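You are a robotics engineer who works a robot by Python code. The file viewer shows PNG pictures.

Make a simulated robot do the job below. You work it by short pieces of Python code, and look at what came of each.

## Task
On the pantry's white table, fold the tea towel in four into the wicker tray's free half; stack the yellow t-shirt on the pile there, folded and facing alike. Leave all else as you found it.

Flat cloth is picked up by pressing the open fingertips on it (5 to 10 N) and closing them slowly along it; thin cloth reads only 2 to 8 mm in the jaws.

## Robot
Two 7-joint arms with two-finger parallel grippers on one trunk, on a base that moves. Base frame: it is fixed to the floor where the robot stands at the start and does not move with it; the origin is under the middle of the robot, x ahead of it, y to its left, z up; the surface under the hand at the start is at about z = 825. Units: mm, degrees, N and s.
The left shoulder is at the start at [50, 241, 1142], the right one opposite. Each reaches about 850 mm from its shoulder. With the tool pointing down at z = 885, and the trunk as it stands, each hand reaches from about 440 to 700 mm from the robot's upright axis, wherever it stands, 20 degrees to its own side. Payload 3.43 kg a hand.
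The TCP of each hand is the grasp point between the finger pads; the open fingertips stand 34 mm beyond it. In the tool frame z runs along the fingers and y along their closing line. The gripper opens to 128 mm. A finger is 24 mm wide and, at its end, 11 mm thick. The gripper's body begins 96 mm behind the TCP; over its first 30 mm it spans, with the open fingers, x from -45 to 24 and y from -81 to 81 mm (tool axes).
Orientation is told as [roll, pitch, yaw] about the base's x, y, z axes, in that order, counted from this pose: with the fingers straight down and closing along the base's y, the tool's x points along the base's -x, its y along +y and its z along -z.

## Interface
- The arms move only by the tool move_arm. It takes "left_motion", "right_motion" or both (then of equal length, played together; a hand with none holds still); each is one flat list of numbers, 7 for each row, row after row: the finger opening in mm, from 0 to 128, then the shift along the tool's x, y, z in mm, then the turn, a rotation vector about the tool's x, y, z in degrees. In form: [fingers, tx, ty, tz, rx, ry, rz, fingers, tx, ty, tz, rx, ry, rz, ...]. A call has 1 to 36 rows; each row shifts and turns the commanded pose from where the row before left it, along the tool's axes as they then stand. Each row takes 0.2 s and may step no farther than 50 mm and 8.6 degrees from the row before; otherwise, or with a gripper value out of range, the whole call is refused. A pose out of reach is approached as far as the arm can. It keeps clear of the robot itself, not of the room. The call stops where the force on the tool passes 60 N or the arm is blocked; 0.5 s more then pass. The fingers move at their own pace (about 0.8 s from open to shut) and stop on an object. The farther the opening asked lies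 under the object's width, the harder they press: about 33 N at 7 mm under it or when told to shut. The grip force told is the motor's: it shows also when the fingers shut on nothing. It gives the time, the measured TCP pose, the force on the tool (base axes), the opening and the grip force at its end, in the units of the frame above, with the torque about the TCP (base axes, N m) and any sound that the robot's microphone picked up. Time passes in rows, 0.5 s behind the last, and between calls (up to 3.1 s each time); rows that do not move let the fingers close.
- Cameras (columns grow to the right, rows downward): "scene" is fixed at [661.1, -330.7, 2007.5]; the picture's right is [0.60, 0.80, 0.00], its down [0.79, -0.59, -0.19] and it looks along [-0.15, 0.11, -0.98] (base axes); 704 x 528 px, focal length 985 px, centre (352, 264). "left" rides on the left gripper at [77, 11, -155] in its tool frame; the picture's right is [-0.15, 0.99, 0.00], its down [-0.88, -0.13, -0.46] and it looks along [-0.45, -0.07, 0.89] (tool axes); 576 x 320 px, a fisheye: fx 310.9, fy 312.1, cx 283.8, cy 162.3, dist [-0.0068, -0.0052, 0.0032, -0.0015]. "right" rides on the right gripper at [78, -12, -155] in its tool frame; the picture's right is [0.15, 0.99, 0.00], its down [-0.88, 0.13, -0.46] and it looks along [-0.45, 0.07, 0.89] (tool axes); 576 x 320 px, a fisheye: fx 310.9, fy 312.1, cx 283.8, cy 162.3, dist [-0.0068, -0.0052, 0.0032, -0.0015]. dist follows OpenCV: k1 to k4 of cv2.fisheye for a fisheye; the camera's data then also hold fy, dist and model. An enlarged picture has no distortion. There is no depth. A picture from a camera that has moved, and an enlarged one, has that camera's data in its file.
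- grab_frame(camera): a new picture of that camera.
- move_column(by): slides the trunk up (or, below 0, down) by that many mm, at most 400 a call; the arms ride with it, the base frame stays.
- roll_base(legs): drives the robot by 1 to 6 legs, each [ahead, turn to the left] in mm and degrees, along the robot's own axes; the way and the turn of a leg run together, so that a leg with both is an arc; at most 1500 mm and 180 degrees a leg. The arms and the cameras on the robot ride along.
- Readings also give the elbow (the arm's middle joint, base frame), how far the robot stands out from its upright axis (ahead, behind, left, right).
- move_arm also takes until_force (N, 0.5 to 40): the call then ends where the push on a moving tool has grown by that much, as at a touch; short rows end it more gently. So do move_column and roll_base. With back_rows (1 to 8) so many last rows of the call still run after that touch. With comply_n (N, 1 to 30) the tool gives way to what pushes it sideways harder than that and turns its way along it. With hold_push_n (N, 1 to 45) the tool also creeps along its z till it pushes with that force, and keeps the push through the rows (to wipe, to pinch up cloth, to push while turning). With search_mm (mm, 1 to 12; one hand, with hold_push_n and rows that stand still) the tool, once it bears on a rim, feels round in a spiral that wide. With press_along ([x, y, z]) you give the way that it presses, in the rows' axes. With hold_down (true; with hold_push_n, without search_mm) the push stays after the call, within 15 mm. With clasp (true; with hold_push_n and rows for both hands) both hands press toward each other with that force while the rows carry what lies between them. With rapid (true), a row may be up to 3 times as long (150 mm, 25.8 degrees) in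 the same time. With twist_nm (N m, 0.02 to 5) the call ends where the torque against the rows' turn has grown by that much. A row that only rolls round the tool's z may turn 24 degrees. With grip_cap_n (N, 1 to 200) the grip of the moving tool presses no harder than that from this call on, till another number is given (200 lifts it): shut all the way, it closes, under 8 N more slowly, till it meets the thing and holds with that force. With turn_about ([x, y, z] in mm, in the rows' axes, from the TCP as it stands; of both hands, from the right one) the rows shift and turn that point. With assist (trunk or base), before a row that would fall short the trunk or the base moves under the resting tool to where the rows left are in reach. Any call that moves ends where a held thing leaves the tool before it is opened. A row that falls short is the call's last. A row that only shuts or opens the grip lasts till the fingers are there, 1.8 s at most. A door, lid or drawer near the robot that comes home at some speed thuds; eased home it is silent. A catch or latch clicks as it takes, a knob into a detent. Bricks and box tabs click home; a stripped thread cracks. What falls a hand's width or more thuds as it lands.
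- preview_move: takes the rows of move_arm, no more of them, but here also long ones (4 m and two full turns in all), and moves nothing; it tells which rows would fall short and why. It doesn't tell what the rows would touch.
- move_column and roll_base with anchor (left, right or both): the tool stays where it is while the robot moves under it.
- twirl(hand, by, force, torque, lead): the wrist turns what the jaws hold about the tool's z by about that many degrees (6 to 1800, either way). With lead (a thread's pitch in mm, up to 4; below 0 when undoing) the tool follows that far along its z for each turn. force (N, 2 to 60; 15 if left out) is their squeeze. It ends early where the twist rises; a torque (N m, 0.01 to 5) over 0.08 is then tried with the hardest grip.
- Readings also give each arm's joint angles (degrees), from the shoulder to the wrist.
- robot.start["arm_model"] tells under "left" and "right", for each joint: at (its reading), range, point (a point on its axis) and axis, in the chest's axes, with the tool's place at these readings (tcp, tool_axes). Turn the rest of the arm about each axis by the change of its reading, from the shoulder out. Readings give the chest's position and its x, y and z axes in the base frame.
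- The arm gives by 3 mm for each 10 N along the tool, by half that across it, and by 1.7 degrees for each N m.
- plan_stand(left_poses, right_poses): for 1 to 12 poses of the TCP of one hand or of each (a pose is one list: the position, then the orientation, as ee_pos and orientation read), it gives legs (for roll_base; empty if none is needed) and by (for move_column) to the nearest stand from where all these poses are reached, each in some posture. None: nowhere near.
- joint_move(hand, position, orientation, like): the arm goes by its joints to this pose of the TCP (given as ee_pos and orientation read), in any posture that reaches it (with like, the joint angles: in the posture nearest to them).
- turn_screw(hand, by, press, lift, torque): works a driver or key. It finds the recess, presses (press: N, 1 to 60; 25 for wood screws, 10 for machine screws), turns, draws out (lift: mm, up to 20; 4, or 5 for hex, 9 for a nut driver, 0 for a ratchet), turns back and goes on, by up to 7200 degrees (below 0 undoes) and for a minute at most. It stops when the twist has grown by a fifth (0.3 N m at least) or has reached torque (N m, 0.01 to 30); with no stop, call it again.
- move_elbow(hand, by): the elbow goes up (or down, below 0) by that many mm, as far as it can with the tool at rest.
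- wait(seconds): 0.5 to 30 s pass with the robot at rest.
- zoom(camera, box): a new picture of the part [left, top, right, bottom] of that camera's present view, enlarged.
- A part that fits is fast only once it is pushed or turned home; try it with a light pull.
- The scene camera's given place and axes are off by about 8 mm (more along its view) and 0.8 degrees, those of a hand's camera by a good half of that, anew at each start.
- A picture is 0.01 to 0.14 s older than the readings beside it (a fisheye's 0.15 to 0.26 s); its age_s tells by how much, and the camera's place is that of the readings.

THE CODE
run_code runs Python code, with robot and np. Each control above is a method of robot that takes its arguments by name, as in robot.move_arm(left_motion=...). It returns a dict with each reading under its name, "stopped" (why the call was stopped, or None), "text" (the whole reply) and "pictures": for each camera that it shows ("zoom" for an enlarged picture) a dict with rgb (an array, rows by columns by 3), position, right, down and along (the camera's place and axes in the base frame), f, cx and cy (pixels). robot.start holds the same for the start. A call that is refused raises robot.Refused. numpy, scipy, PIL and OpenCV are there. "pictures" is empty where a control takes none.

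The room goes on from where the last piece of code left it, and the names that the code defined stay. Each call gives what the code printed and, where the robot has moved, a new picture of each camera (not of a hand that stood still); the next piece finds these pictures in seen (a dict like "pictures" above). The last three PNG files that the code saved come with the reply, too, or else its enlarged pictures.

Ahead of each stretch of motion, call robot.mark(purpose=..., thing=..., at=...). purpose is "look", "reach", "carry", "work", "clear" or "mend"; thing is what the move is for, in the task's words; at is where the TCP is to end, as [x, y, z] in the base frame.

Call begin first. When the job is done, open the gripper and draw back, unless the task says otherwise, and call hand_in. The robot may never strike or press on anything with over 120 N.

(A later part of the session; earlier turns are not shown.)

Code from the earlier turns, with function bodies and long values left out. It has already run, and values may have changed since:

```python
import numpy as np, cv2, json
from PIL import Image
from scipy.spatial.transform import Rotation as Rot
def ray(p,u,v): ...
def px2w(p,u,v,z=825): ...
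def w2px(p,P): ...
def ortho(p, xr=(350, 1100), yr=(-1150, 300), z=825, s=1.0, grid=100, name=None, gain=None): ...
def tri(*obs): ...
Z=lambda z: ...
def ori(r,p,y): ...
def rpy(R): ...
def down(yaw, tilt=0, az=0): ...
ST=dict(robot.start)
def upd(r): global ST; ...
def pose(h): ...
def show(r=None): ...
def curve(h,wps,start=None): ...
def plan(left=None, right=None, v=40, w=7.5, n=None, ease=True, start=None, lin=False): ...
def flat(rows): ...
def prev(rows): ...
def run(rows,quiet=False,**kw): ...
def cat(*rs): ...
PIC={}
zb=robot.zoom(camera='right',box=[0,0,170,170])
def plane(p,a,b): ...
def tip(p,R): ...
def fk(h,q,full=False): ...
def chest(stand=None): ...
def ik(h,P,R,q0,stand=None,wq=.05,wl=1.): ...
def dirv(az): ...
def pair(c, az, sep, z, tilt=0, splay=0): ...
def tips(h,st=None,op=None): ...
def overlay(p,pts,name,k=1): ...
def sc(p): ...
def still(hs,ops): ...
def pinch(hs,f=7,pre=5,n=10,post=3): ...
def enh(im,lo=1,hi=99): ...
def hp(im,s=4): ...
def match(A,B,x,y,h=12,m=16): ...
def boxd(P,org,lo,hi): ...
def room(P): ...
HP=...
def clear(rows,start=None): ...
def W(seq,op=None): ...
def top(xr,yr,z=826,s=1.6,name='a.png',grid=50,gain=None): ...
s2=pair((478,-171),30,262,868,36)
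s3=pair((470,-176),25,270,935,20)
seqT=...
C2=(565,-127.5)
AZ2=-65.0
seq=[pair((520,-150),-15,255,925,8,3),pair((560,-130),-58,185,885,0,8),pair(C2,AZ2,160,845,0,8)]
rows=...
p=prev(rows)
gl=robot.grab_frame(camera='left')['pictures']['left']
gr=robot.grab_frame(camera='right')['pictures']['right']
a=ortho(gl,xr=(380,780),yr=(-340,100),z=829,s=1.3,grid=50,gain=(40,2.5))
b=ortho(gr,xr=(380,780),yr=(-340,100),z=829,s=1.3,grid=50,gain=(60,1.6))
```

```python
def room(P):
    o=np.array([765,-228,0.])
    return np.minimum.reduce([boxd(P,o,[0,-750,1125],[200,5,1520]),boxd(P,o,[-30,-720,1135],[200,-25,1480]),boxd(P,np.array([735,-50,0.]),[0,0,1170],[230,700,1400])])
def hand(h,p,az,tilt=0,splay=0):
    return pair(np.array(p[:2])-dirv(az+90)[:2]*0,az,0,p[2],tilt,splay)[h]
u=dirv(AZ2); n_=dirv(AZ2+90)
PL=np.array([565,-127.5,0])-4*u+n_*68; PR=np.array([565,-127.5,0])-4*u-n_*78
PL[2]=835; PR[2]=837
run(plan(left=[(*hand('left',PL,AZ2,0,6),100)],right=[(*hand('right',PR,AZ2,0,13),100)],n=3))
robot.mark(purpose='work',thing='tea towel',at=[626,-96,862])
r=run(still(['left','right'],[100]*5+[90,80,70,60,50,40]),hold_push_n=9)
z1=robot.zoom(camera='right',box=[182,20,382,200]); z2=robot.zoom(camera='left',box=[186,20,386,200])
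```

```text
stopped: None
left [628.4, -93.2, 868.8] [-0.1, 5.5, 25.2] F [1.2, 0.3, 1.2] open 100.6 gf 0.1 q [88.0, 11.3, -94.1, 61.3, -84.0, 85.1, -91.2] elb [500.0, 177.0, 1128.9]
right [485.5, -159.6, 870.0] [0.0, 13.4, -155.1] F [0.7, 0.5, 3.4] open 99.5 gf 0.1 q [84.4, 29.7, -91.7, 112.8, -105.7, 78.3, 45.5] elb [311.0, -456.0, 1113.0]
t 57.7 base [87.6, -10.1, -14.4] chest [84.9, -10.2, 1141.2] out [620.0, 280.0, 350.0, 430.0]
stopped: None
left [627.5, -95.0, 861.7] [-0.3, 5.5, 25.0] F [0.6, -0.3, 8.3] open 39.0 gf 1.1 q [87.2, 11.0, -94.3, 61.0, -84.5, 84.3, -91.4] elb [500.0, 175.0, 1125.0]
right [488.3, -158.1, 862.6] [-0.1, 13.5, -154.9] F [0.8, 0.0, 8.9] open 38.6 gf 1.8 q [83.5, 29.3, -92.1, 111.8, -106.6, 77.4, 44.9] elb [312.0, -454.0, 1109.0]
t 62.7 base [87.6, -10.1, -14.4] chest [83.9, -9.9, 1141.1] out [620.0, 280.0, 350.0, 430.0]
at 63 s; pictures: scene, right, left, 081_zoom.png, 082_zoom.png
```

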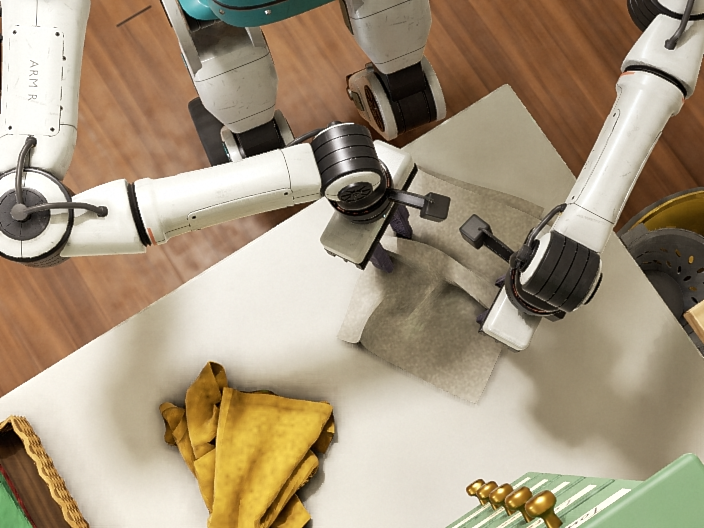

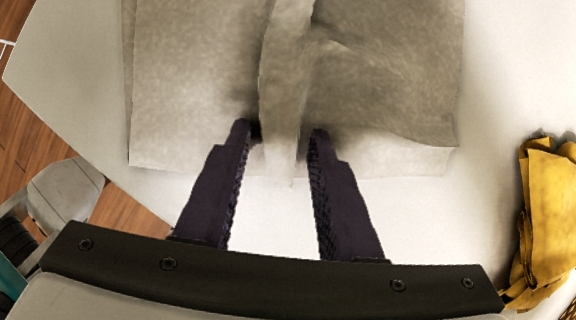

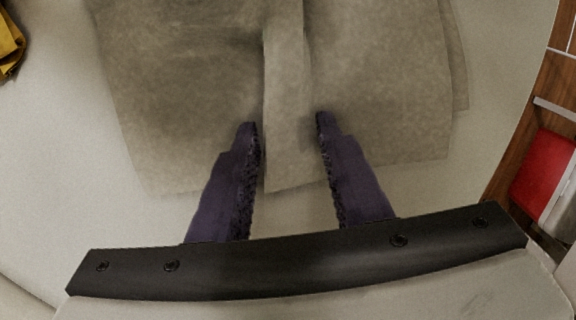

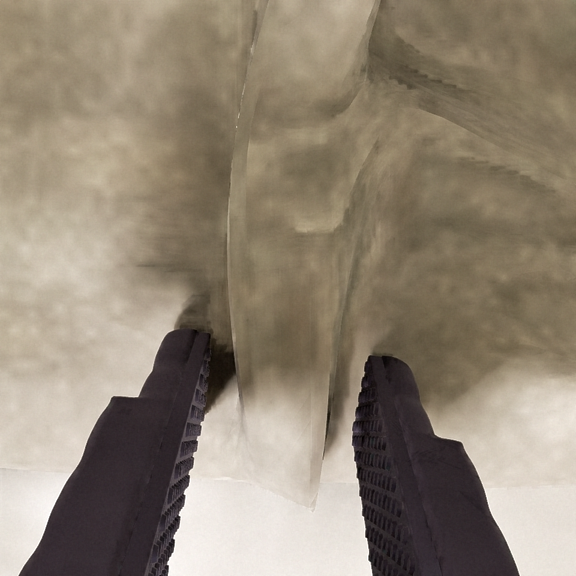

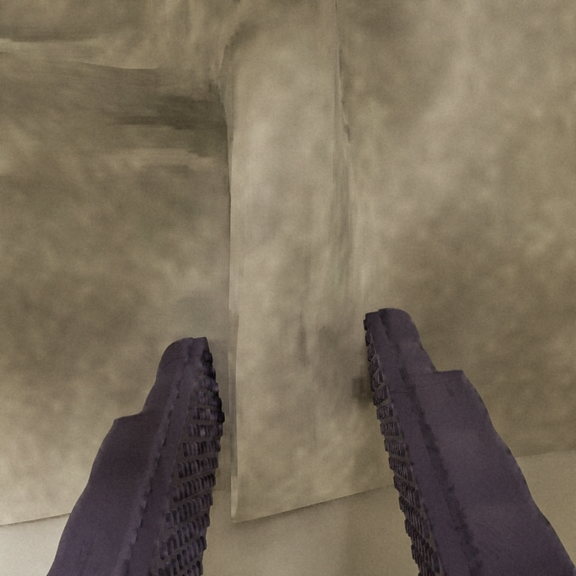

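```python
r=run(still(['left','right'],[30,20,10,0,0]),hold_push_n=8)
PL=pose('left')[0]+pose('left')[1].apply([0,0,34]); PR=pose('right')[0]+pose('right')[1].apply([0,0,34]); print(PL,PR,np.linalg.norm(PL-PR))
CC=(PL+PR)/2
s=pair(CC[:2]+[-8,-5],-62,142,905,3,10)
r=run(plan(**W([s],0),v=20))
```

```text
stopped: None
left [627.1, -94.2, 862.0] [-0.3, 5.6, 25.1] F [-1.6, 1.5, 7.5] open 18.3 gf 32.2 q [87.3, 11.2, -94.2, 61.3, -84.4, 84.3, -91.2] elb [500.0, 177.0, 1125.0]
right [488.1, -157.7, 862.7] [0.1, 13.4, -155.0] F [2.8, -1.5, 8.4] open 3.9 gf 33.1 q [83.6, 29.1, -92.1, 111.8, -106.7, 77.7, 45.2] elb [313.0, -453.0, 1109.0]
t 64.9 base [87.6, -10.1, -14.4] chest [84.0, -9.8, 1141.1] out [620.0, 280.0, 350.0, 430.0]
[624.17104534 -95.76860931 828.16273224] [ 495.26625539 -154.42379596  829.62567052] 141.62985555215184
stopped: None
left [619.3, -92.9, 934.3] [-2.4, 10.0, 27.5] F [0.1, 0.3, 0.3] open 17.9 gf 30.9 q [92.3, 14.7, -89.1, 64.7, -78.7, 89.6, -88.1] elb [502.0, 196.0, 1154.0]
right [483.0, -165.5, 935.5] [3.1, 9.9, -151.4] F [3.8, 0.7, 0.5] open 3.9 gf 32.4 q [91.7, 27.8, -86.9, 111.5, -96.0, 87.6, 41.4] elb [319.0, -448.0, 1151.0]
t 66.6 base [87.6, -10.1, -14.4] chest [84.9, -10.1, 1141.1] out [610.0, 280.0, 360.0, 420.0]
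at 67 s; pictures: scene, right, left
```

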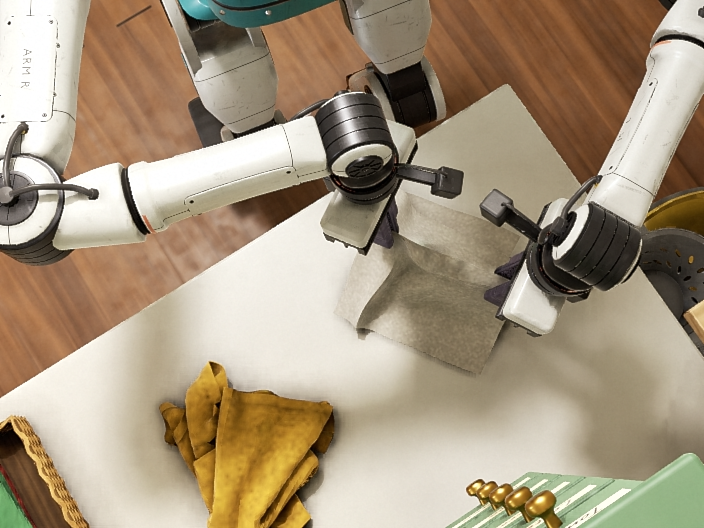

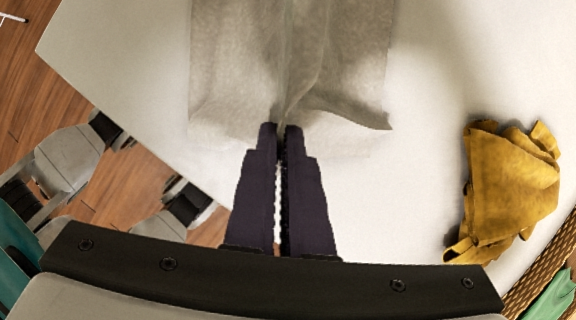

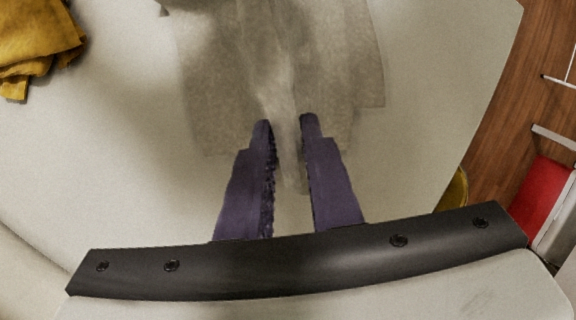

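```python
z=Z(robot.zoom(camera='left',box=[160,0,410,220])); Image.fromarray(enh(z['rgb'])).save('a.png')
z=Z(robot.zoom(camera='right',box=[170,0,410,200])); Image.fromarray(enh(z['rgb'])).save('b.png')
z=Z(robot.zoom(camera='scene',box=[320,180,560,390])); Image.fromarray(enh(z['rgb'])).save('c.png')
```

```text
at 67 s; pictures: a.png, b.png, c.png
```

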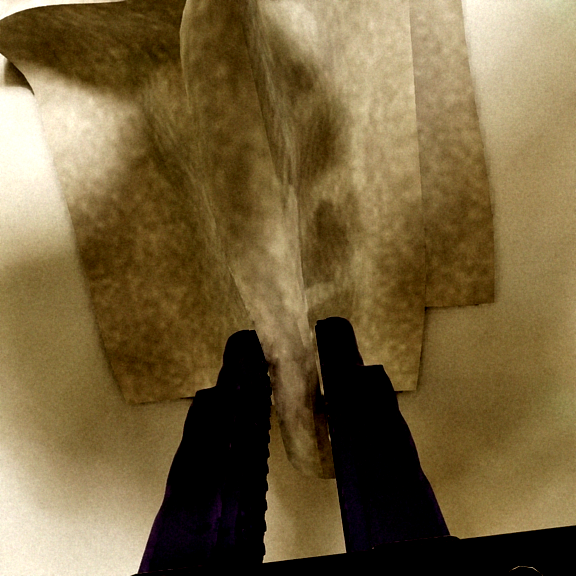

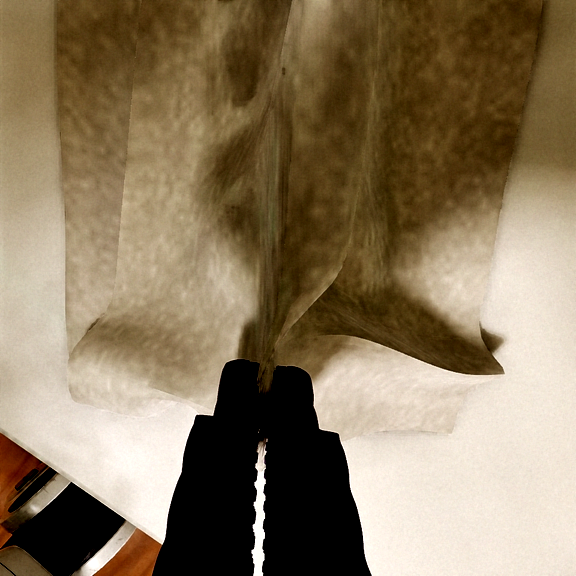

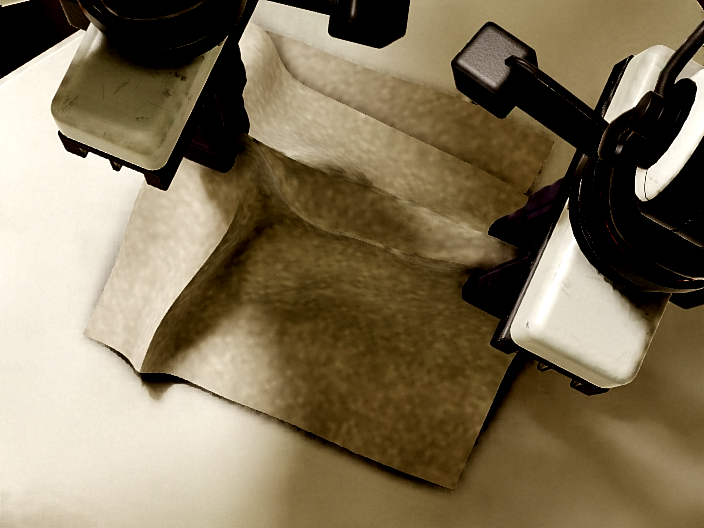

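```python
seq=[pair((540,-130),-50,142,985,10,10),pair((515,-122),-20,142,1045,25,10)]
rows=plan(**W(seq,0),v=25,w=6); c=clear(rows); p=prev(rows)
robot.mark(purpose='carry',thing='tea towel',at=[700,-720,1050])
if 'every row' in p['text']: r=run(rows)
```

```text
CLEAR {'left': (23, 0, 'body low', 1024), 'right': (213, 0, 'body low', 1025)}
PREVIEW 11 every row is in reach
stopped: None
left [527.8, -43.7, 1074.4] [-25.5, 9.4, 65.8] F [0.4, 0.4, -2.8] open 18.3 gf 31.5 q [110.3, 38.3, -83.7, 118.5, -88.5, 82.3, -15.3] elb [466.0, 325.0, 1232.0]
right [476.2, -189.3, 1075.1] [25.1, 9.3, -106.0] F [0.9, 0.5, -0.2] open 3.9 gf 33.0 q [105.5, 34.8, -76.6, 121.2, -92.6, 93.3, 0.9] elb [283.0, -473.9, 1217.0]
t 69.3 base [87.6, -10.1, -14.4] chest [84.9, -10.2, 1141.5] out [470.0, 280.0, 480.0, 460.0]
at 70 s; pictures: scene, right, left
```

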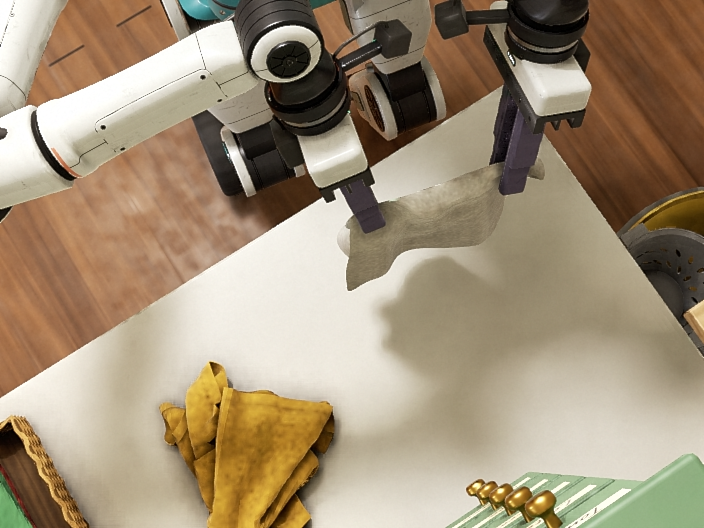

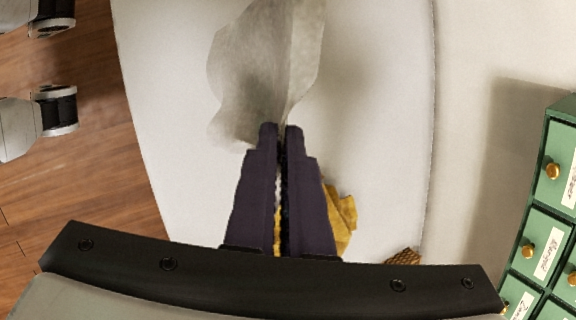

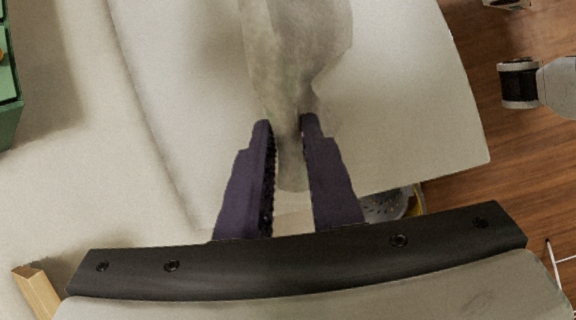

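```python
PIC['r4']=seen['right']; PIC['l4']=seen['left']
def simlegs(legs,st=None):
    x,y,h=st or ST['robot x, y, heading']; out=[]
    for a,t in legs:
        for i in range(20):
            h+=t/40; x+=a/20*np.cos(np.radians(h)); y+=a/20*np.sin(np.radians(h)); h+=t/40; out.append((x,y,h))
    return out
def drive_clear(legs):
    x0,y0,h0=ST['robot x, y, heading']; pts=[]; rad=[]
    for h in ('left','right'):
        p,R=pose(h); pts+=list(p+R.apply(HP[:,:3])); rad+=list(HP[:,3]); pts.append(ST[h+'_elbow']); rad.append(65)
    rel=Rot.from_euler('z',-h0,degrees=True).apply(np.array(pts)-[x0,y0,0]); m=1e9
    for x,y,h in simlegs(legs):
        m=min(m,(room(Rot.from_euler('z',h,degrees=True).apply(rel)+[x,y,0])-rad).min())
    print('drive ends',np.round([x,y,h],1),'clear',round(m)); return m
legs=[[0,-74],[535,0],[0,64]]
m=drive_clear(legs)
st=(102,-545,-24.4)
for h in ('left','right'):
    q=ST[h+'_joint angles']
    for s_ in seqT:
        q,e,el,wr=ik(h,*s_[h],q,st); print(' ',h,q,e,el,wr,round(float(room(el))))
if m>35: r=upd(robot.roll_base(legs=legs)); show(r)
```

```text
drive ends [ 102.5 -544.9  -24.4] clear 41
  left [ 104.   25. -100.  102. -134.   83.    8.] 0.1 [ 550. -359. 1210.] [ 520. -657. 1183.] 177
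  left [  97.   20. -115.   84. -152.   65.   17.] 0.1 [ 554. -386. 1169.] [ 602. -663. 1063.] 171
  left [  94.   22. -110.   93. -129.   68.   12.] 0.0 [ 556. -376. 1154.] [ 556. -661. 1059.] 170
  left [ 102.   24. -101.   97. -111.   76.    5.] 0.0 [ 552. -365. 1197.] [ 545. -663. 1162.] 174
  right [  93.   32.  -87.   87. -117.   46.  -48.] 0.1 [  238. -1031.  1158.] [ 503. -892. 1183.] 461
  right [  81.   16.  -89.   57. -128.   23.  -52.] 0.1 [ 295. -968. 1094.] [ 585. -897. 1063.] 399
  right [  82.   25.  -92.   74. -110.   46.  -57.] 0.0 [  263. -1006.  1100.] [ 540. -896. 1059.] 434
  right [ 91.  28. -88.  80. -98.  63. -59.] 0.0 [  253. -1018.  1148.] [ 528. -898. 1162.] 444
stopped: None
left [536.7, -654.8, 1074.3] [-25.5, 9.5, 56.3] F [-0.9, 0.6, -2.9] open 17.9 gf 30.5 q [110.1, 38.4, -83.5, 118.4, -88.5, 82.3, -15.6] elb [536.0, -280.0, 1231.0]
right [461.6, -790.1, 1074.9] [25.1, 9.3, -115.5] F [2.6, -0.9, 2.2] open 3.5 gf 33.3 q [105.4, 34.8, -76.5, 121.2, -92.7, 93.3, 1.0] elb [225.0, -1039.0, 1217.0]
t 79.0 base [104.0, -549.4, -23.7] chest [104.8, -549.3, 1141.5] out [470.0, 280.0, 480.0, 460.0]
at 79 s; pictures: scene, right, left
```

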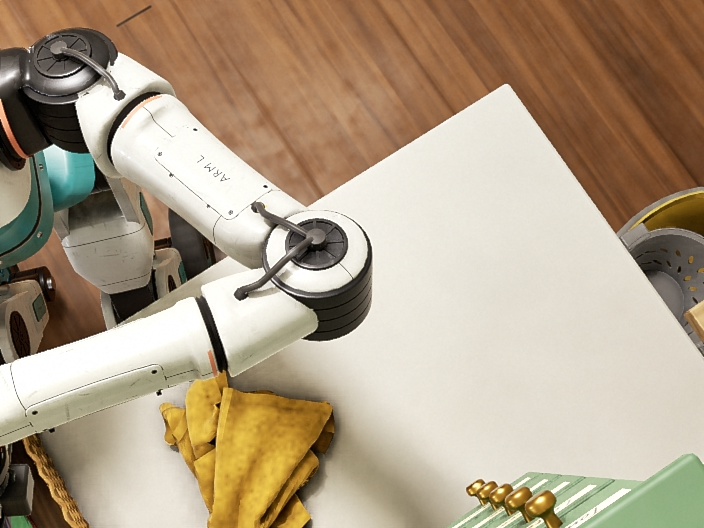

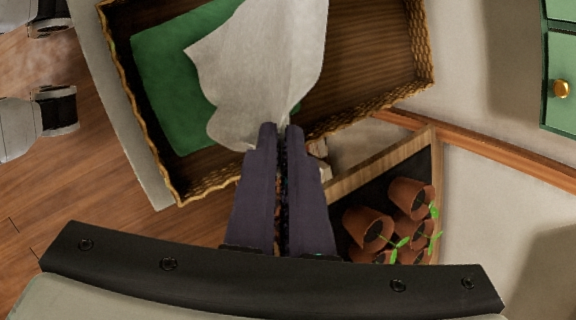

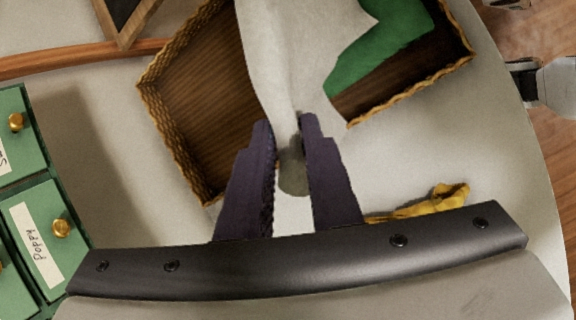

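```python
PIC['r5']=gr=seen['right']; PIC['l5']=gl=seen['left']
print('far-right rim',tri((gr,434,83),(gl,136,86)))
print('near-left rim',tri((gr,98,7),(gl,474,57)))
for zz in (878,):
    print('NR',px2w(gr,181,206,zz).round(),'FL',px2w(gl,203,207,zz).round())
a=ortho(gl,xr=(330,950),yr=(-1020,-560),z=832,s=1.1,grid=50,gain=(0,1.8)); b=ortho(gr,xr=(330,950),yr=(-1020,-560),z=832,s=1.1,grid=50,gain=(0,1.6))
Image.fromarray(np.hstack([a,b])).save('a.png')
a=ortho(gl,xr=(330,950),yr=(-1020,-560),z=878,s=1.1,grid=50,gain=(0,1.8)); b=ortho(gr,xr=(330,950),yr=(-1020,-560),z=878,s=1.1,grid=50,gain=(0,1.6))
Image.fromarray(np.hstack([a,b])).save('b.png')
print('cab corner',tri((gr,541,126),(gl,23,82)))
print('knob',tri((gr,560,88),(gl,14,121)))
Image.fromarray(np.vstack([cv2.resize(np.clip(g['rgb']*1.5,0,255).astype(np.uint8),None,fx=2,fy=2,interpolation=cv2.INTER_CUBIC) for g in (gl,gr)])).save('c.png')
```

```text
far-right rim (array([ 890.2, -939.5,  832.3]), [0.9, 0.9])
near-left rim (array([ 394.8, -629. ,  838.4]), [1.1, 1.1])
NR [ 380. -885.  878.] FL [ 852. -661.  878.]
cab corner (array([ 741.1, -887.2, 1115.4]), [2.3, 2.3])
knob (array([ 726.8, -831.6, 1142.4]), [0.1, 0.1])
at 79 s; pictures: a.png, b.png, c.png
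```

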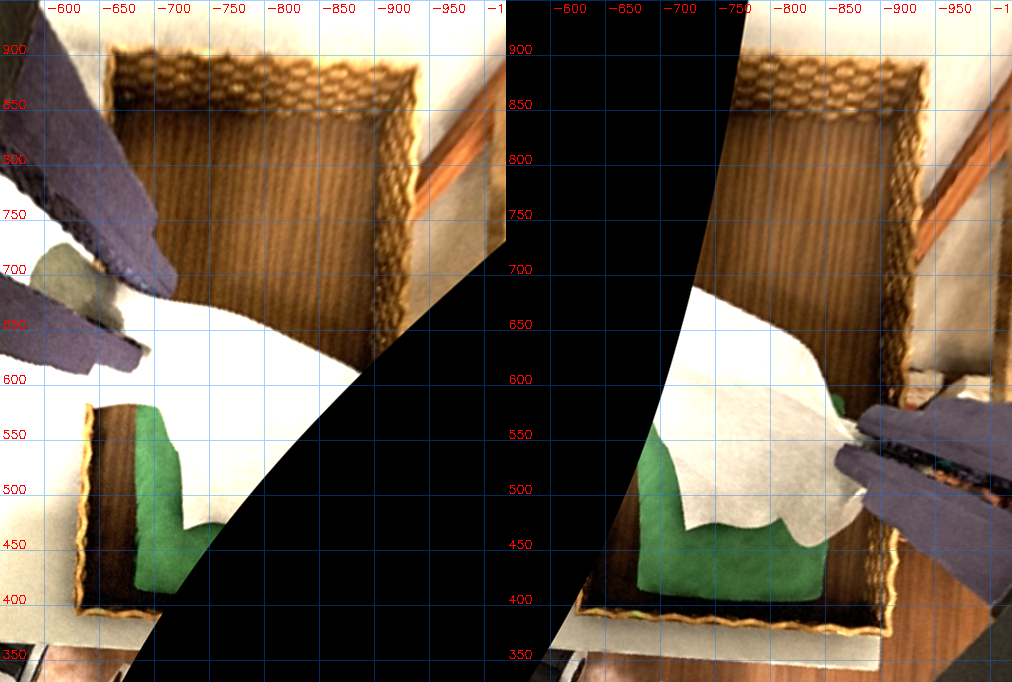

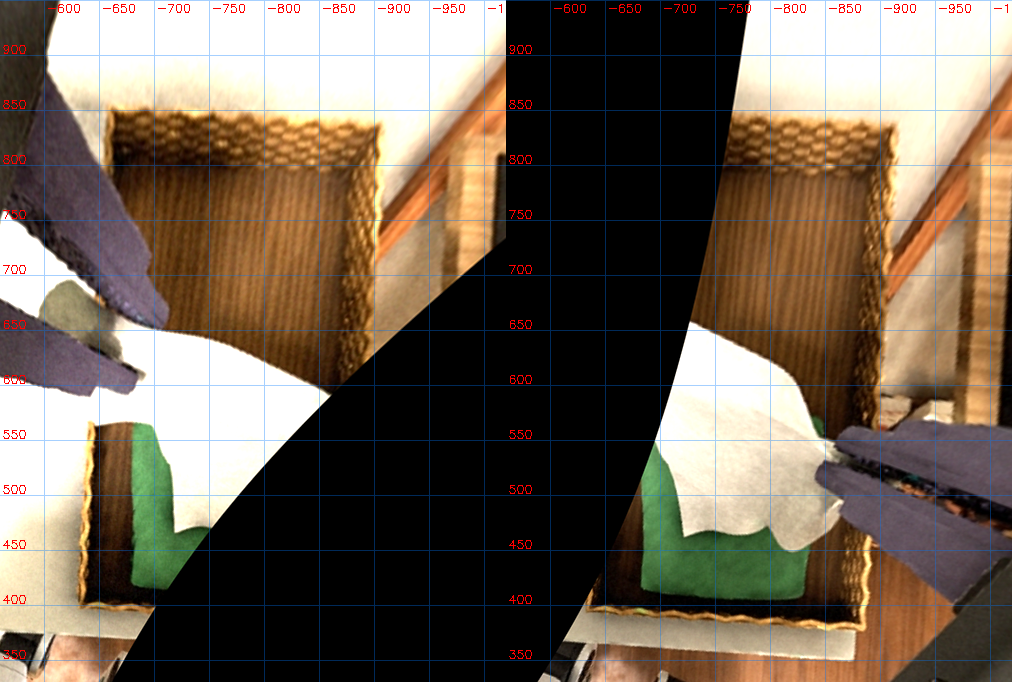

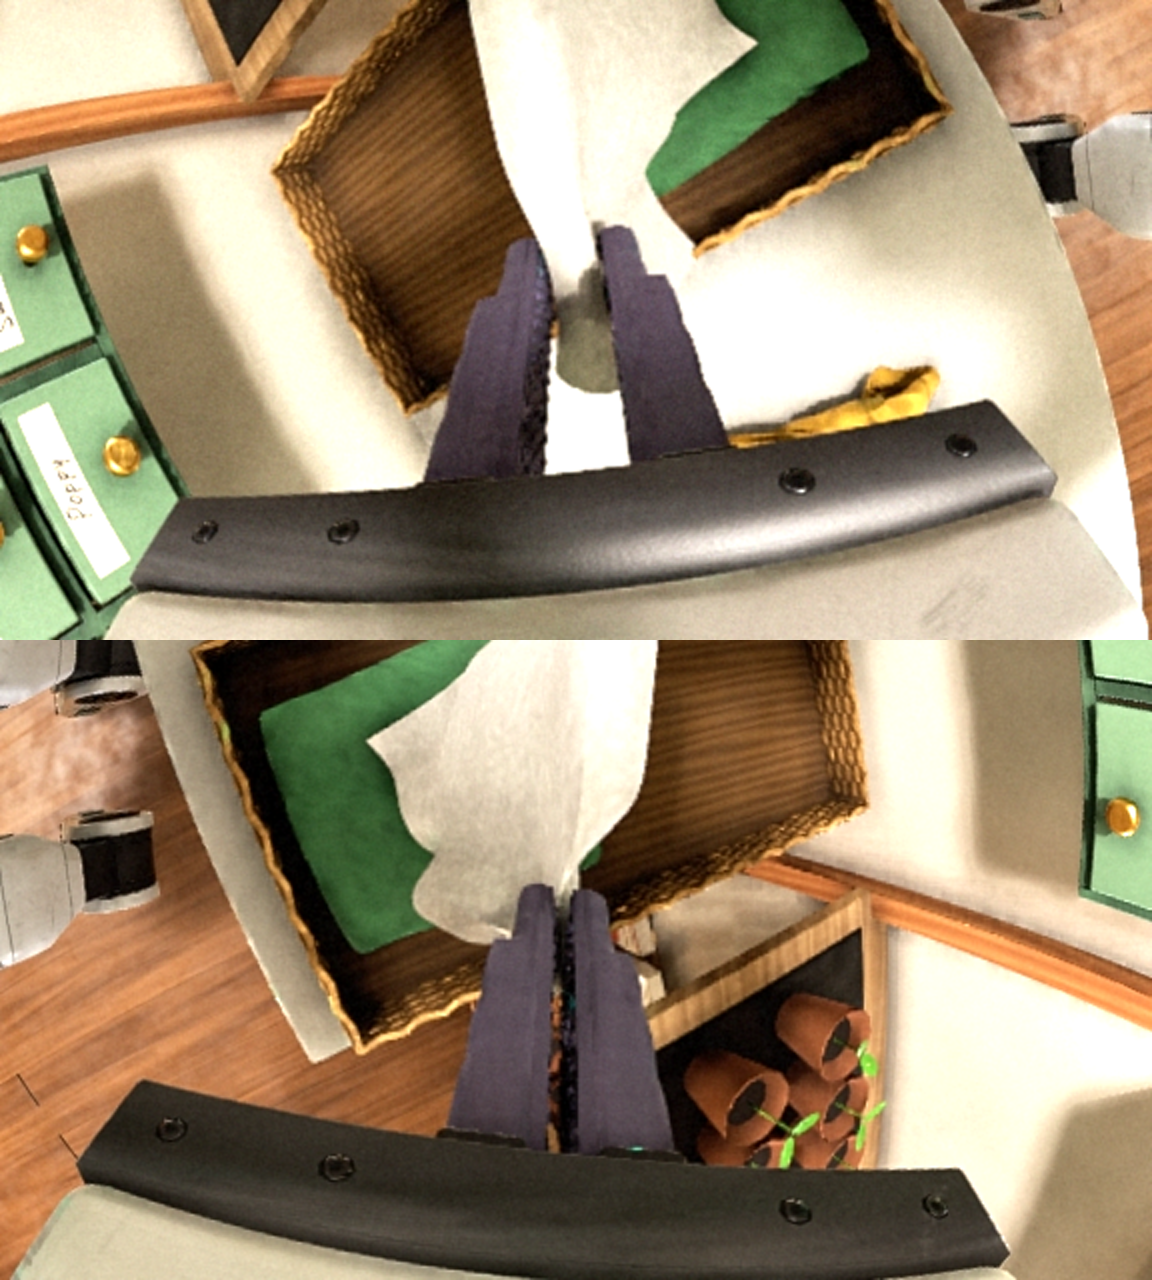

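```python
print('crate corner',tri((gr,433,126),(Z(zb),208,386)),'rim FR',tri((gr,434,83),(Z(zb),272,402)),'rim FL',tri((gl,203,207),(Z(zb),498,439)))
def room(P):
    o=np.array([765,-228,0.])
    return np.minimum.reduce([boxd(P,o,[0,-680,1115],[200,5,1520]),boxd(P,o,[-30,-640,1128],[200,-25,1480]),boxd(P,np.array([735,-50,0.]),[0,0,1170],[230,700,1400])])
seq=[pair((630,-770),-10,144,1042,48,10),pair((745,-790),-3.5,144,1018,70,10),pair((828,-795),-3.5,144,985,74,10)]
rowsA=plan(**W(seq,0),v=25,w=6); clear(rowsA); prev(rowsA)
seq2=[pair((785,-793),-3.5,144,957,70,10),pair((728,-790),-3.5,144,895,57,10),pair((680,-787),-3.5,144,853,43,10)]
rowsB=plan(**W(seq2,0),v=18,w=5,start=seq[-1]); clear(rowsB,seq[-1]); prev(cat(rowsA,rowsB))
```

```text
crate corner (array([  860.2, -1015.4,   852.8]), [8.6, 8.6]) rim FR (array([ 843.3, -913.9,  878.4]), [5.2, 5.2]) rim FL (array([ 856.5, -659.5,  880. ]), [4.7, 4.7])
CLEAR {'left': (11, 13, 'body low', 940), 'right': (14, 15, 'body low', 940)}
PREVIEW 16 every row is in reach
CLEAR {'left': (19, 0, 'body low', 890), 'right': (19, 0, 'body low', 890)}
PREVIEW 28 every row is in reach
at 79 s; pictures: scene
```

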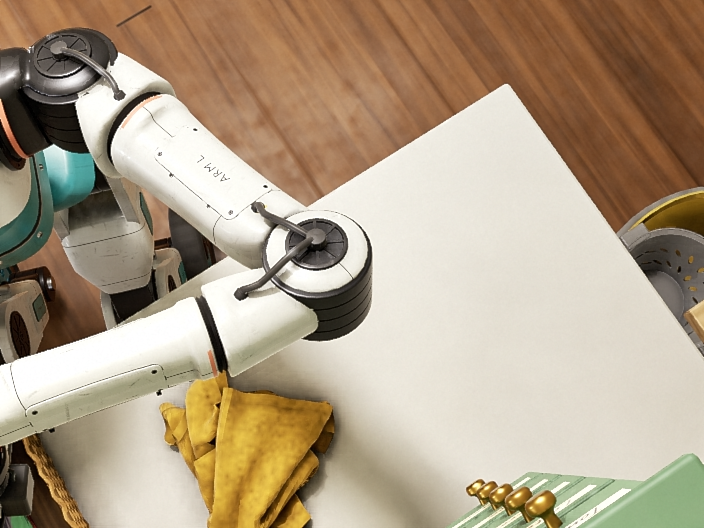

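```python
seq=[pair((630,-770),-10,144,1040,50,10),pair((740,-790),-3.5,144,1003,74,10),pair((826,-795),-3.5,144,978,80,10)]
rowsA=plan(**W(seq,0),v=25,w=6); c=clear(rowsA); p=prev(rowsA)
robot.mark(purpose='carry',thing='tea towel',at=[793,-717,984])
if 'every row' in p['text'] and min(v[0] for v in c.values())>=22: r=run(rowsA)
```

```text
CLEAR {'left': (36, 13, 'body low', 918), 'right': (37, 15, 'body low', 918)}
PREVIEW 16 every row is in reach
stopped: None
left [798.2, -714.9, 984.0] [-80.2, 1.7, 76.8] F [-4.4, -0.8, -6.7] open 17.6 gf 29.7 q [103.1, 13.0, -131.1, 88.0, -163.8, 71.7, 37.1] elb [544.0, -417.0, 1198.0]
right [788.8, -869.7, 984.0] [80.0, 1.5, -83.7] F [-0.5, -2.7, 3.8] open 3.5 gf 33.0 q [65.6, 20.4, -69.4, 68.4, -163.8, 17.7, -39.0] elb [270.0, -982.0, 1025.0]
t 82.9 base [104.0, -549.4, -23.7] chest [104.8, -549.1, 1141.4] out [790.0, 280.0, 370.0, 400.0]
at 83 s; pictures: scene, right, left
```

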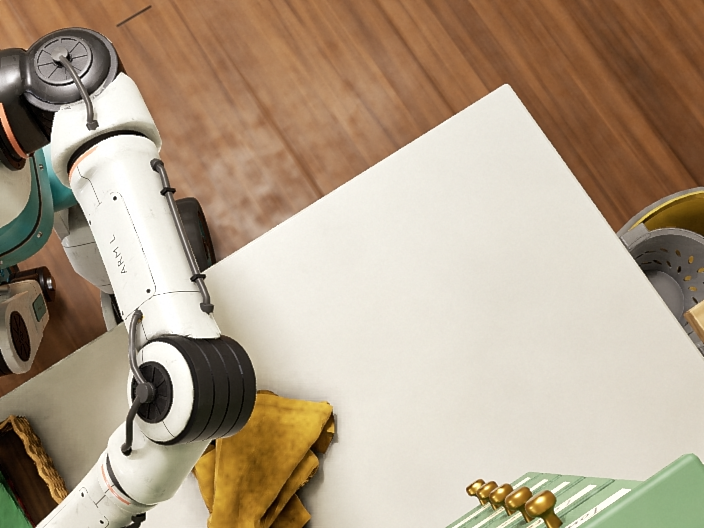

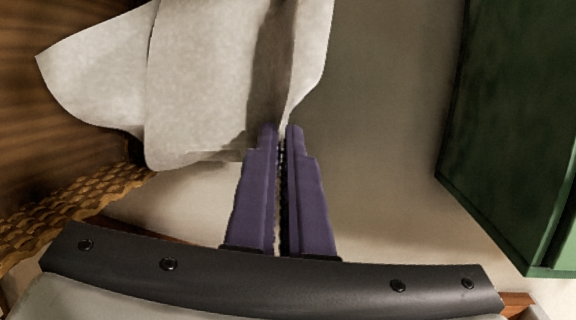

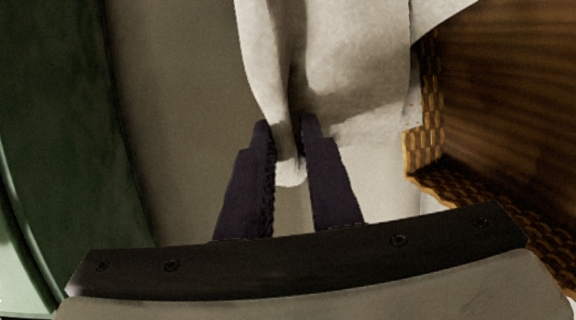

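```python
gr=seen['right']; gl=seen['left']
print('corner on floor',px2w(gr,36,56,833).round())
for zz in (833,850,870): print(zz,px2w(gr,36,56,zz).round(),px2w(gr,130,130,zz).round(),px2w(gr,150,168,zz).round(),px2w(gl,478,0,zz).round(),px2w(gl,412,52,zz).round(),px2w(gl,422,125,zz).round())
z=Z(robot.zoom(camera='right',box=[10,0,290,220])); Image.fromarray(z['rgb']).save('a.png')
z=Z(robot.zoom(camera='left',box=[270,0,520,220])); Image.fromarray(np.clip(z['rgb']*1.4,0,255).astype(np.uint8)).save('b.png')
a=ortho(PIC['l5'],xr=(330,950),yr=(-1020,-560),z=900,s=1.1,grid=50); b=ortho(PIC['r5'],xr=(330,950),yr=(-1020,-560),z=900,s=1.1,grid=50)
print('hanging corner before',tri((PIC['r5'],184,51),(PIC['l5'],378,21)))
```

```text
corner on floor [ 749. -819.  833.]
833 [ 749. -819.  833.] [ 855. -893.  833.] [ 890. -943.  833.] [ 796. -803.  833.] [ 900. -775.  833.] [ 896. -702.  833.]
850 [ 737. -818.  850.] [ 832. -885.  850.] [ 864. -930.  850.] [ 779. -798.  850.] [ 873. -773.  850.] [ 870. -707.  850.]
870 [ 722. -817.  870.] [ 805. -875.  870.] [ 832. -914.  870.] [ 759. -793.  870.] [ 841. -770.  870.] [ 838. -714.  870.]
hanging corner before (array([ 467. , -724.5,  851.2]), [1.0, 1.0])
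at 83 s; pictures: a.png, b.png
```

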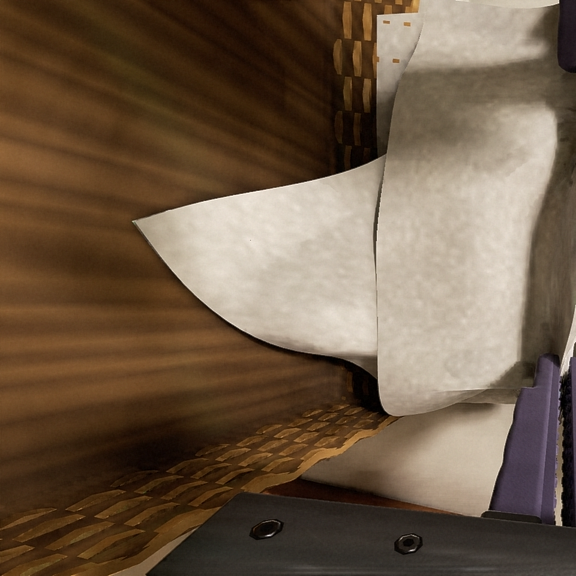

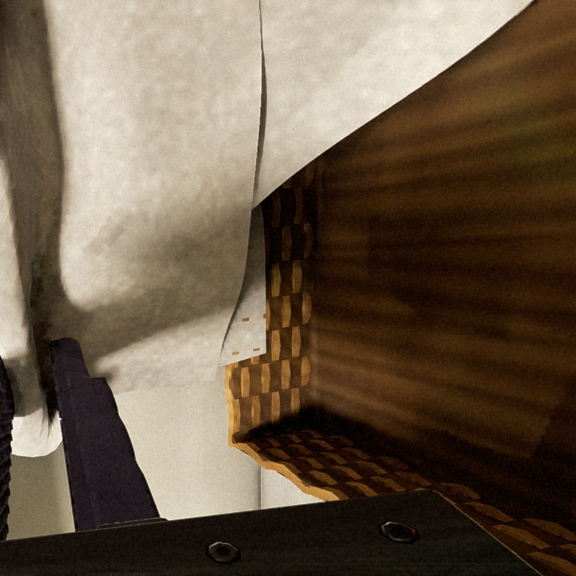

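```python
robot.mark(purpose='mend',thing='tea towel',at=[590,50,1100])
seq=[pair((745,-790),-3.5,144,1003,74,10),pair((640,-775),-10,144,1065,54,10),pair((505,-728),-24,144,1105,20,10)]
rows=plan(**W(seq,0),v=28,w=6); c=clear(rows); p=prev(rows)
if 'every row' in p['text'] and min(v[0] for v in c.values())>=20:
    r=run(rows)
    legs=[[0,-65],[-470,0],[0,80]]
    m=drive_clear(legs)
    if m>30: r=upd(robot.roll_base(legs=legs)); show(r)
```

```text
CLEAR {'left': (37, 1, 'body low', 922), 'right': (39, 1, 'body low', 922)}
PREVIEW 16 every row is in reach
stopped: None
left [524.7, -651.8, 1137.5] [-20.2, 9.6, 62.1] F [-0.2, -2.5, -1.8] open 17.9 gf 30.3 q [128.9, 34.2, -93.8, 108.8, -69.9, 81.4, -16.8] elb [501.0, -286.0, 1309.0]
right [460.7, -795.4, 1136.2] [20.6, 9.8, -110.1] F [3.0, 2.2, 1.7] open 3.5 gf 33.1 q [104.9, 32.8, -65.2, 110.7, -84.2, 102.0, -11.4] elb [232.0, -1033.0, 1220.0]
t 86.8 base [104.0, -549.4, -23.7] chest [104.7, -549.1, 1141.8] out [460.0, 280.0, 460.0, 460.0]
drive ends [ 93.3 -79.5  -8.7] clear 69
stopped: stopped in leg 1: the held thing left the tool; the commanded pose is now the measured one
left [515.5, -685.9, 1137.3] [-20.1, 9.5, 57.4] F [1.1, 0.5, -1.9] open 0.0 gf 25.9 q [128.9, 34.3, -93.8, 108.8, -69.9, 81.6, -16.9] elb [522.0, -320.0, 1309.0]
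right [438.8, -825.3, 1136.0] [20.7, 9.7, -115.0] F [2.1, -1.7, 1.0] open 3.5 gf 33.5 q [105.0, 32.8, -65.3, 110.7, -84.3, 102.0, -11.4] elb [191.0, -1042.0, 1220.0]
t 89.5 base [103.5, -549.6, -28.5] chest [104.8, -549.1, 1141.8] out [460.0, 280.0, 460.0, 460.0]
at 90 s; pictures: scene, right, left
```

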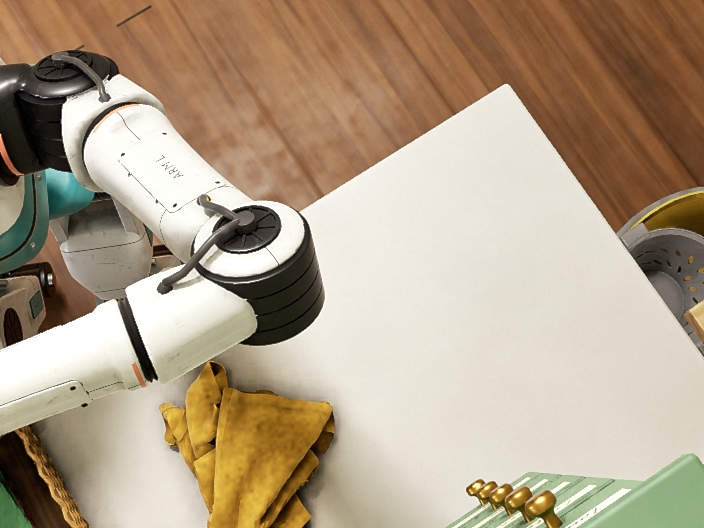

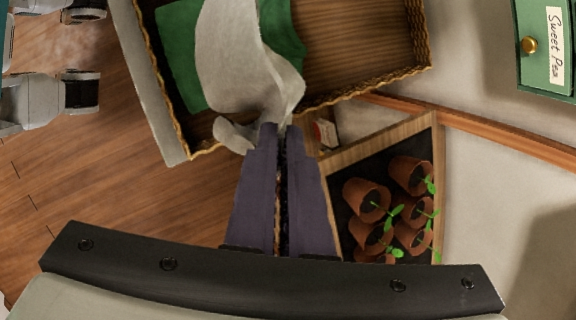

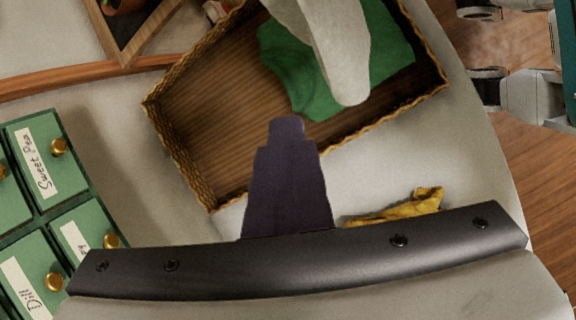

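```python
gl=robot.grab_frame(camera='left')['pictures']['left']; gr=robot.grab_frame(camera='right')['pictures']['right']
Image.fromarray(np.vstack([cv2.resize(g['rgb'],None,fx=2,fy=2,interpolation=cv2.INTER_CUBIC) for g in (gl,gr)])).save('c.png')
a=ortho(gl,xr=(330,950),yr=(-1020,-560),z=850,s=1.1,grid=50,gain=(0,1.5)); b=ortho(gr,xr=(330,950),yr=(-1020,-560),z=850,s=1.1,grid=50,gain=(0,1.3))
Image.fromarray(np.hstack([a,b])).save('a.png')
```

```text
at 94 s; pictures: c.png, a.png
```

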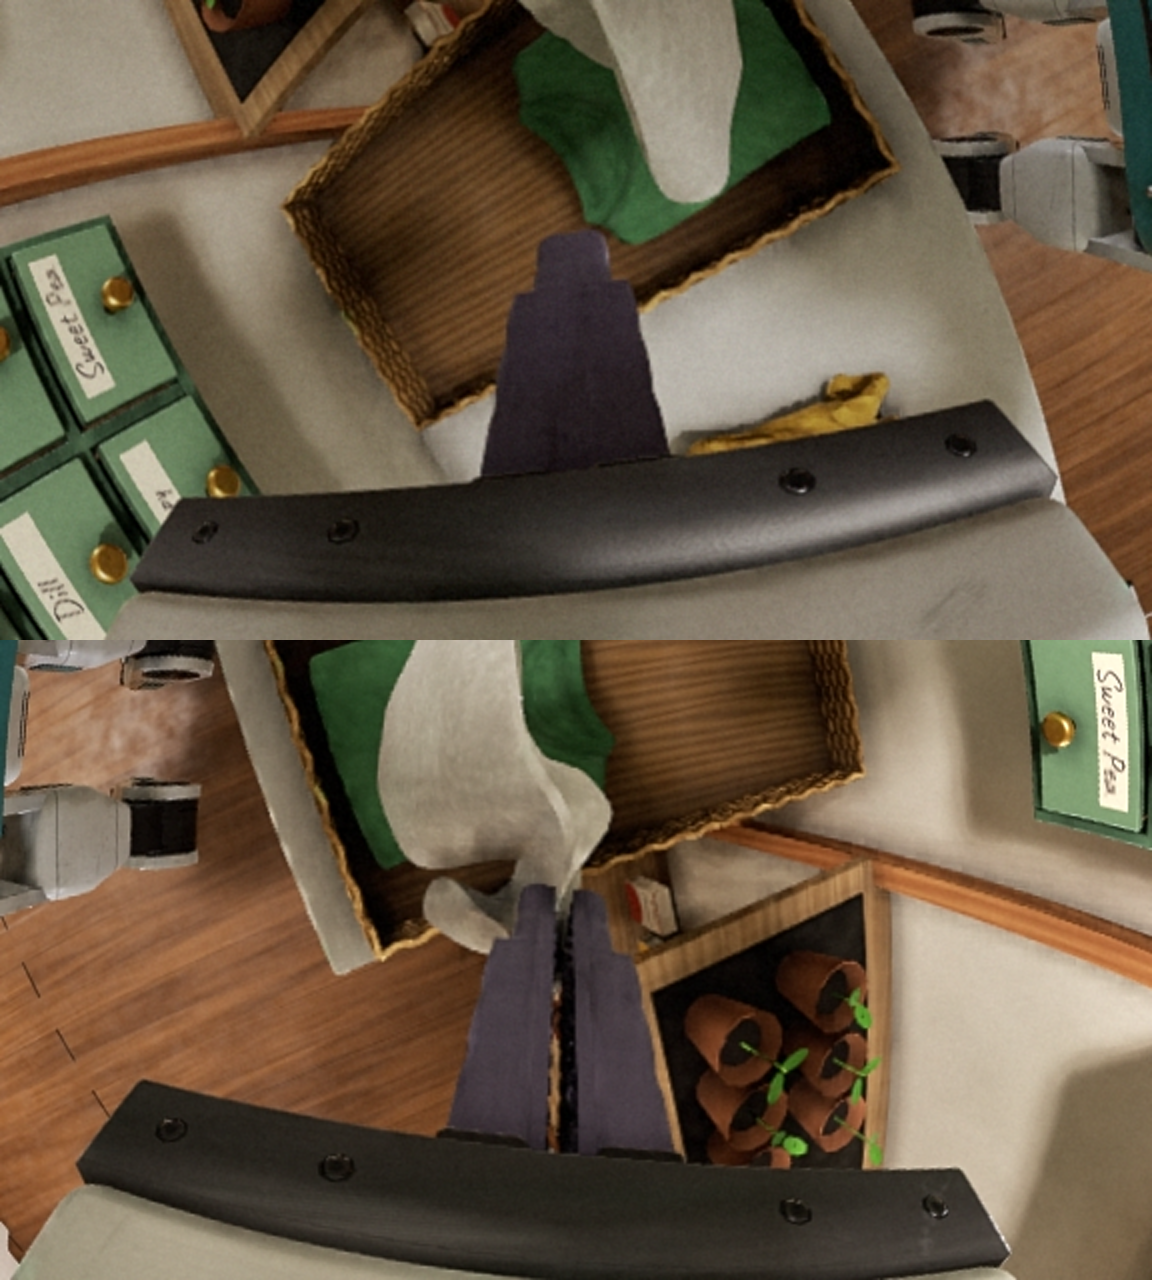

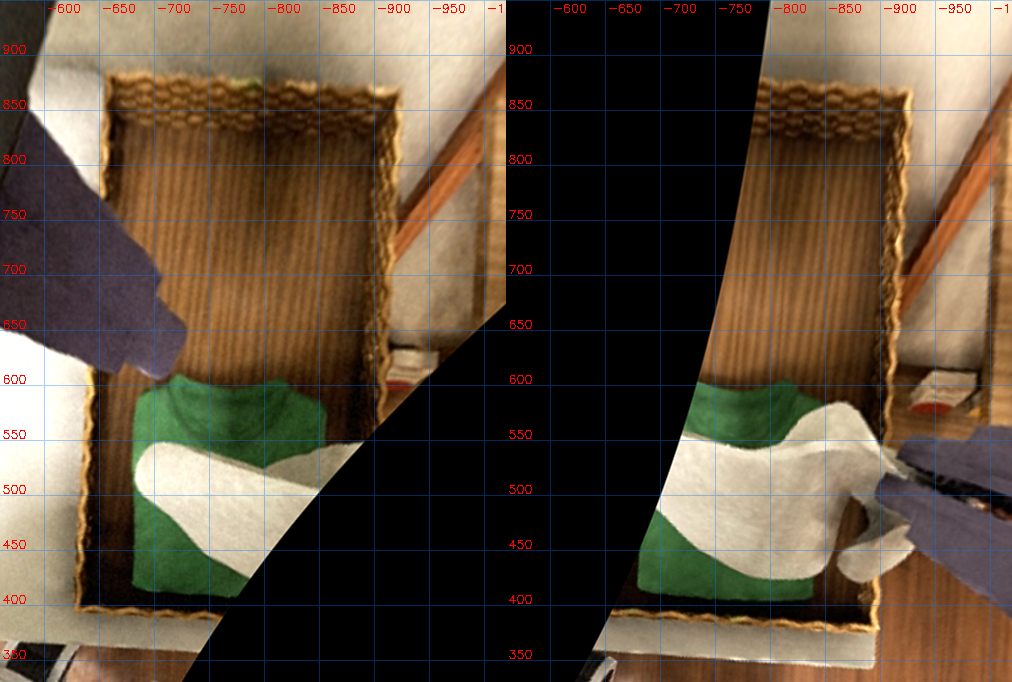

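```python
PIC['l6']=gl; PIC['r6']=gr
legs=[[0,-60],[-440,0],[0,84]]
m=drive_clear(legs)
if m>30: r=upd(robot.roll_base(legs=legs)); show(r)
```

```text
drive ends [  92.  -109.8   -4.5] clear 68
stopped: None
left [523.7, -62.7, 1137.0] [-20.1, 9.5, 81.0] F [-0.2, 1.2, -2.5] open 0.0 gf 25.6 q [128.8, 34.5, -93.8, 108.9, -69.9, 81.6, -16.9] elb [383.0, 276.0, 1308.0]
right [509.2, -221.6, 1135.6] [20.6, 9.7, -91.2] F [1.5, -0.9, 1.6] open 3.5 gf 32.8 q [104.9, 32.9, -65.2, 110.8, -84.3, 102.0, -11.5] elb [369.0, -520.0, 1219.0]
t 103.1 base [92.1, -108.1, -4.6] chest [92.6, -102.8, 1141.8] out [460.0, 280.0, 460.0, 460.0]
at 104 s; pictures: scene, right, left
```

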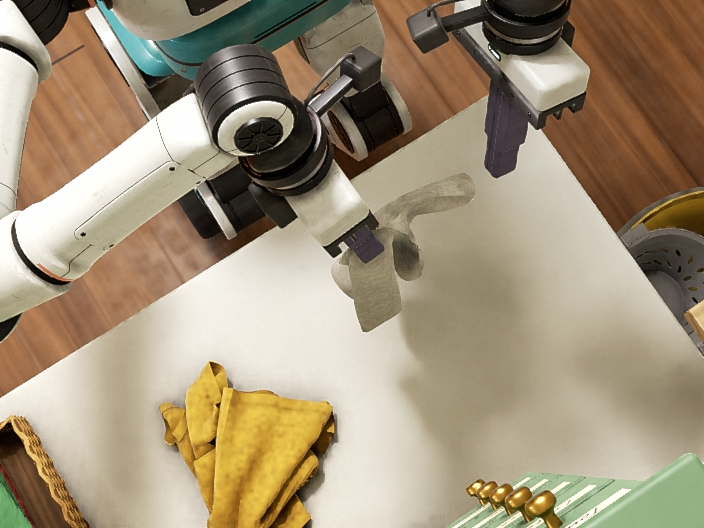

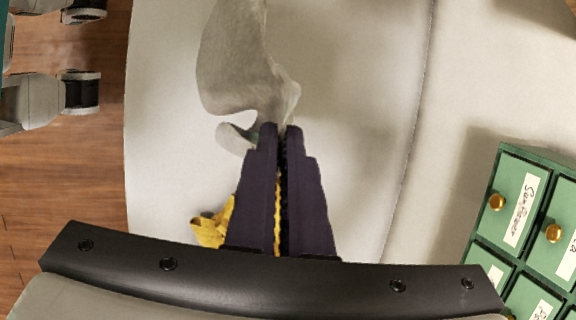

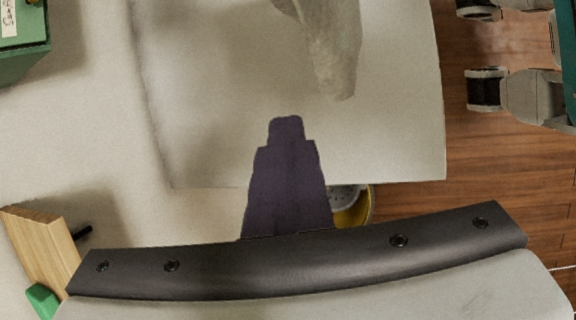

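```python
z=Z(robot.zoom(camera='scene',box=[310,160,500,350])); Image.fromarray(enh(z['rgb'])).save('a.png'); PIC['zs']=sc(z)
z=Z(robot.zoom(camera='right',box=[170,0,340,170])); Image.fromarray(enh(z['rgb'])).save('b.png'); PIC['zr']=z
z=Z(robot.zoom(camera='left',box=[250,0,390,130])); Image.fromarray(enh(z['rgb'])).save('c.png'); PIC['zl']=z
print(tri((sc(seen['scene']),472,190),(seen['left'],343,99)))
```

```text
(array([518. , -73.3, 982.7]), [1.3, 1.3])
at 105 s; pictures: a.png, b.png, c.png
```

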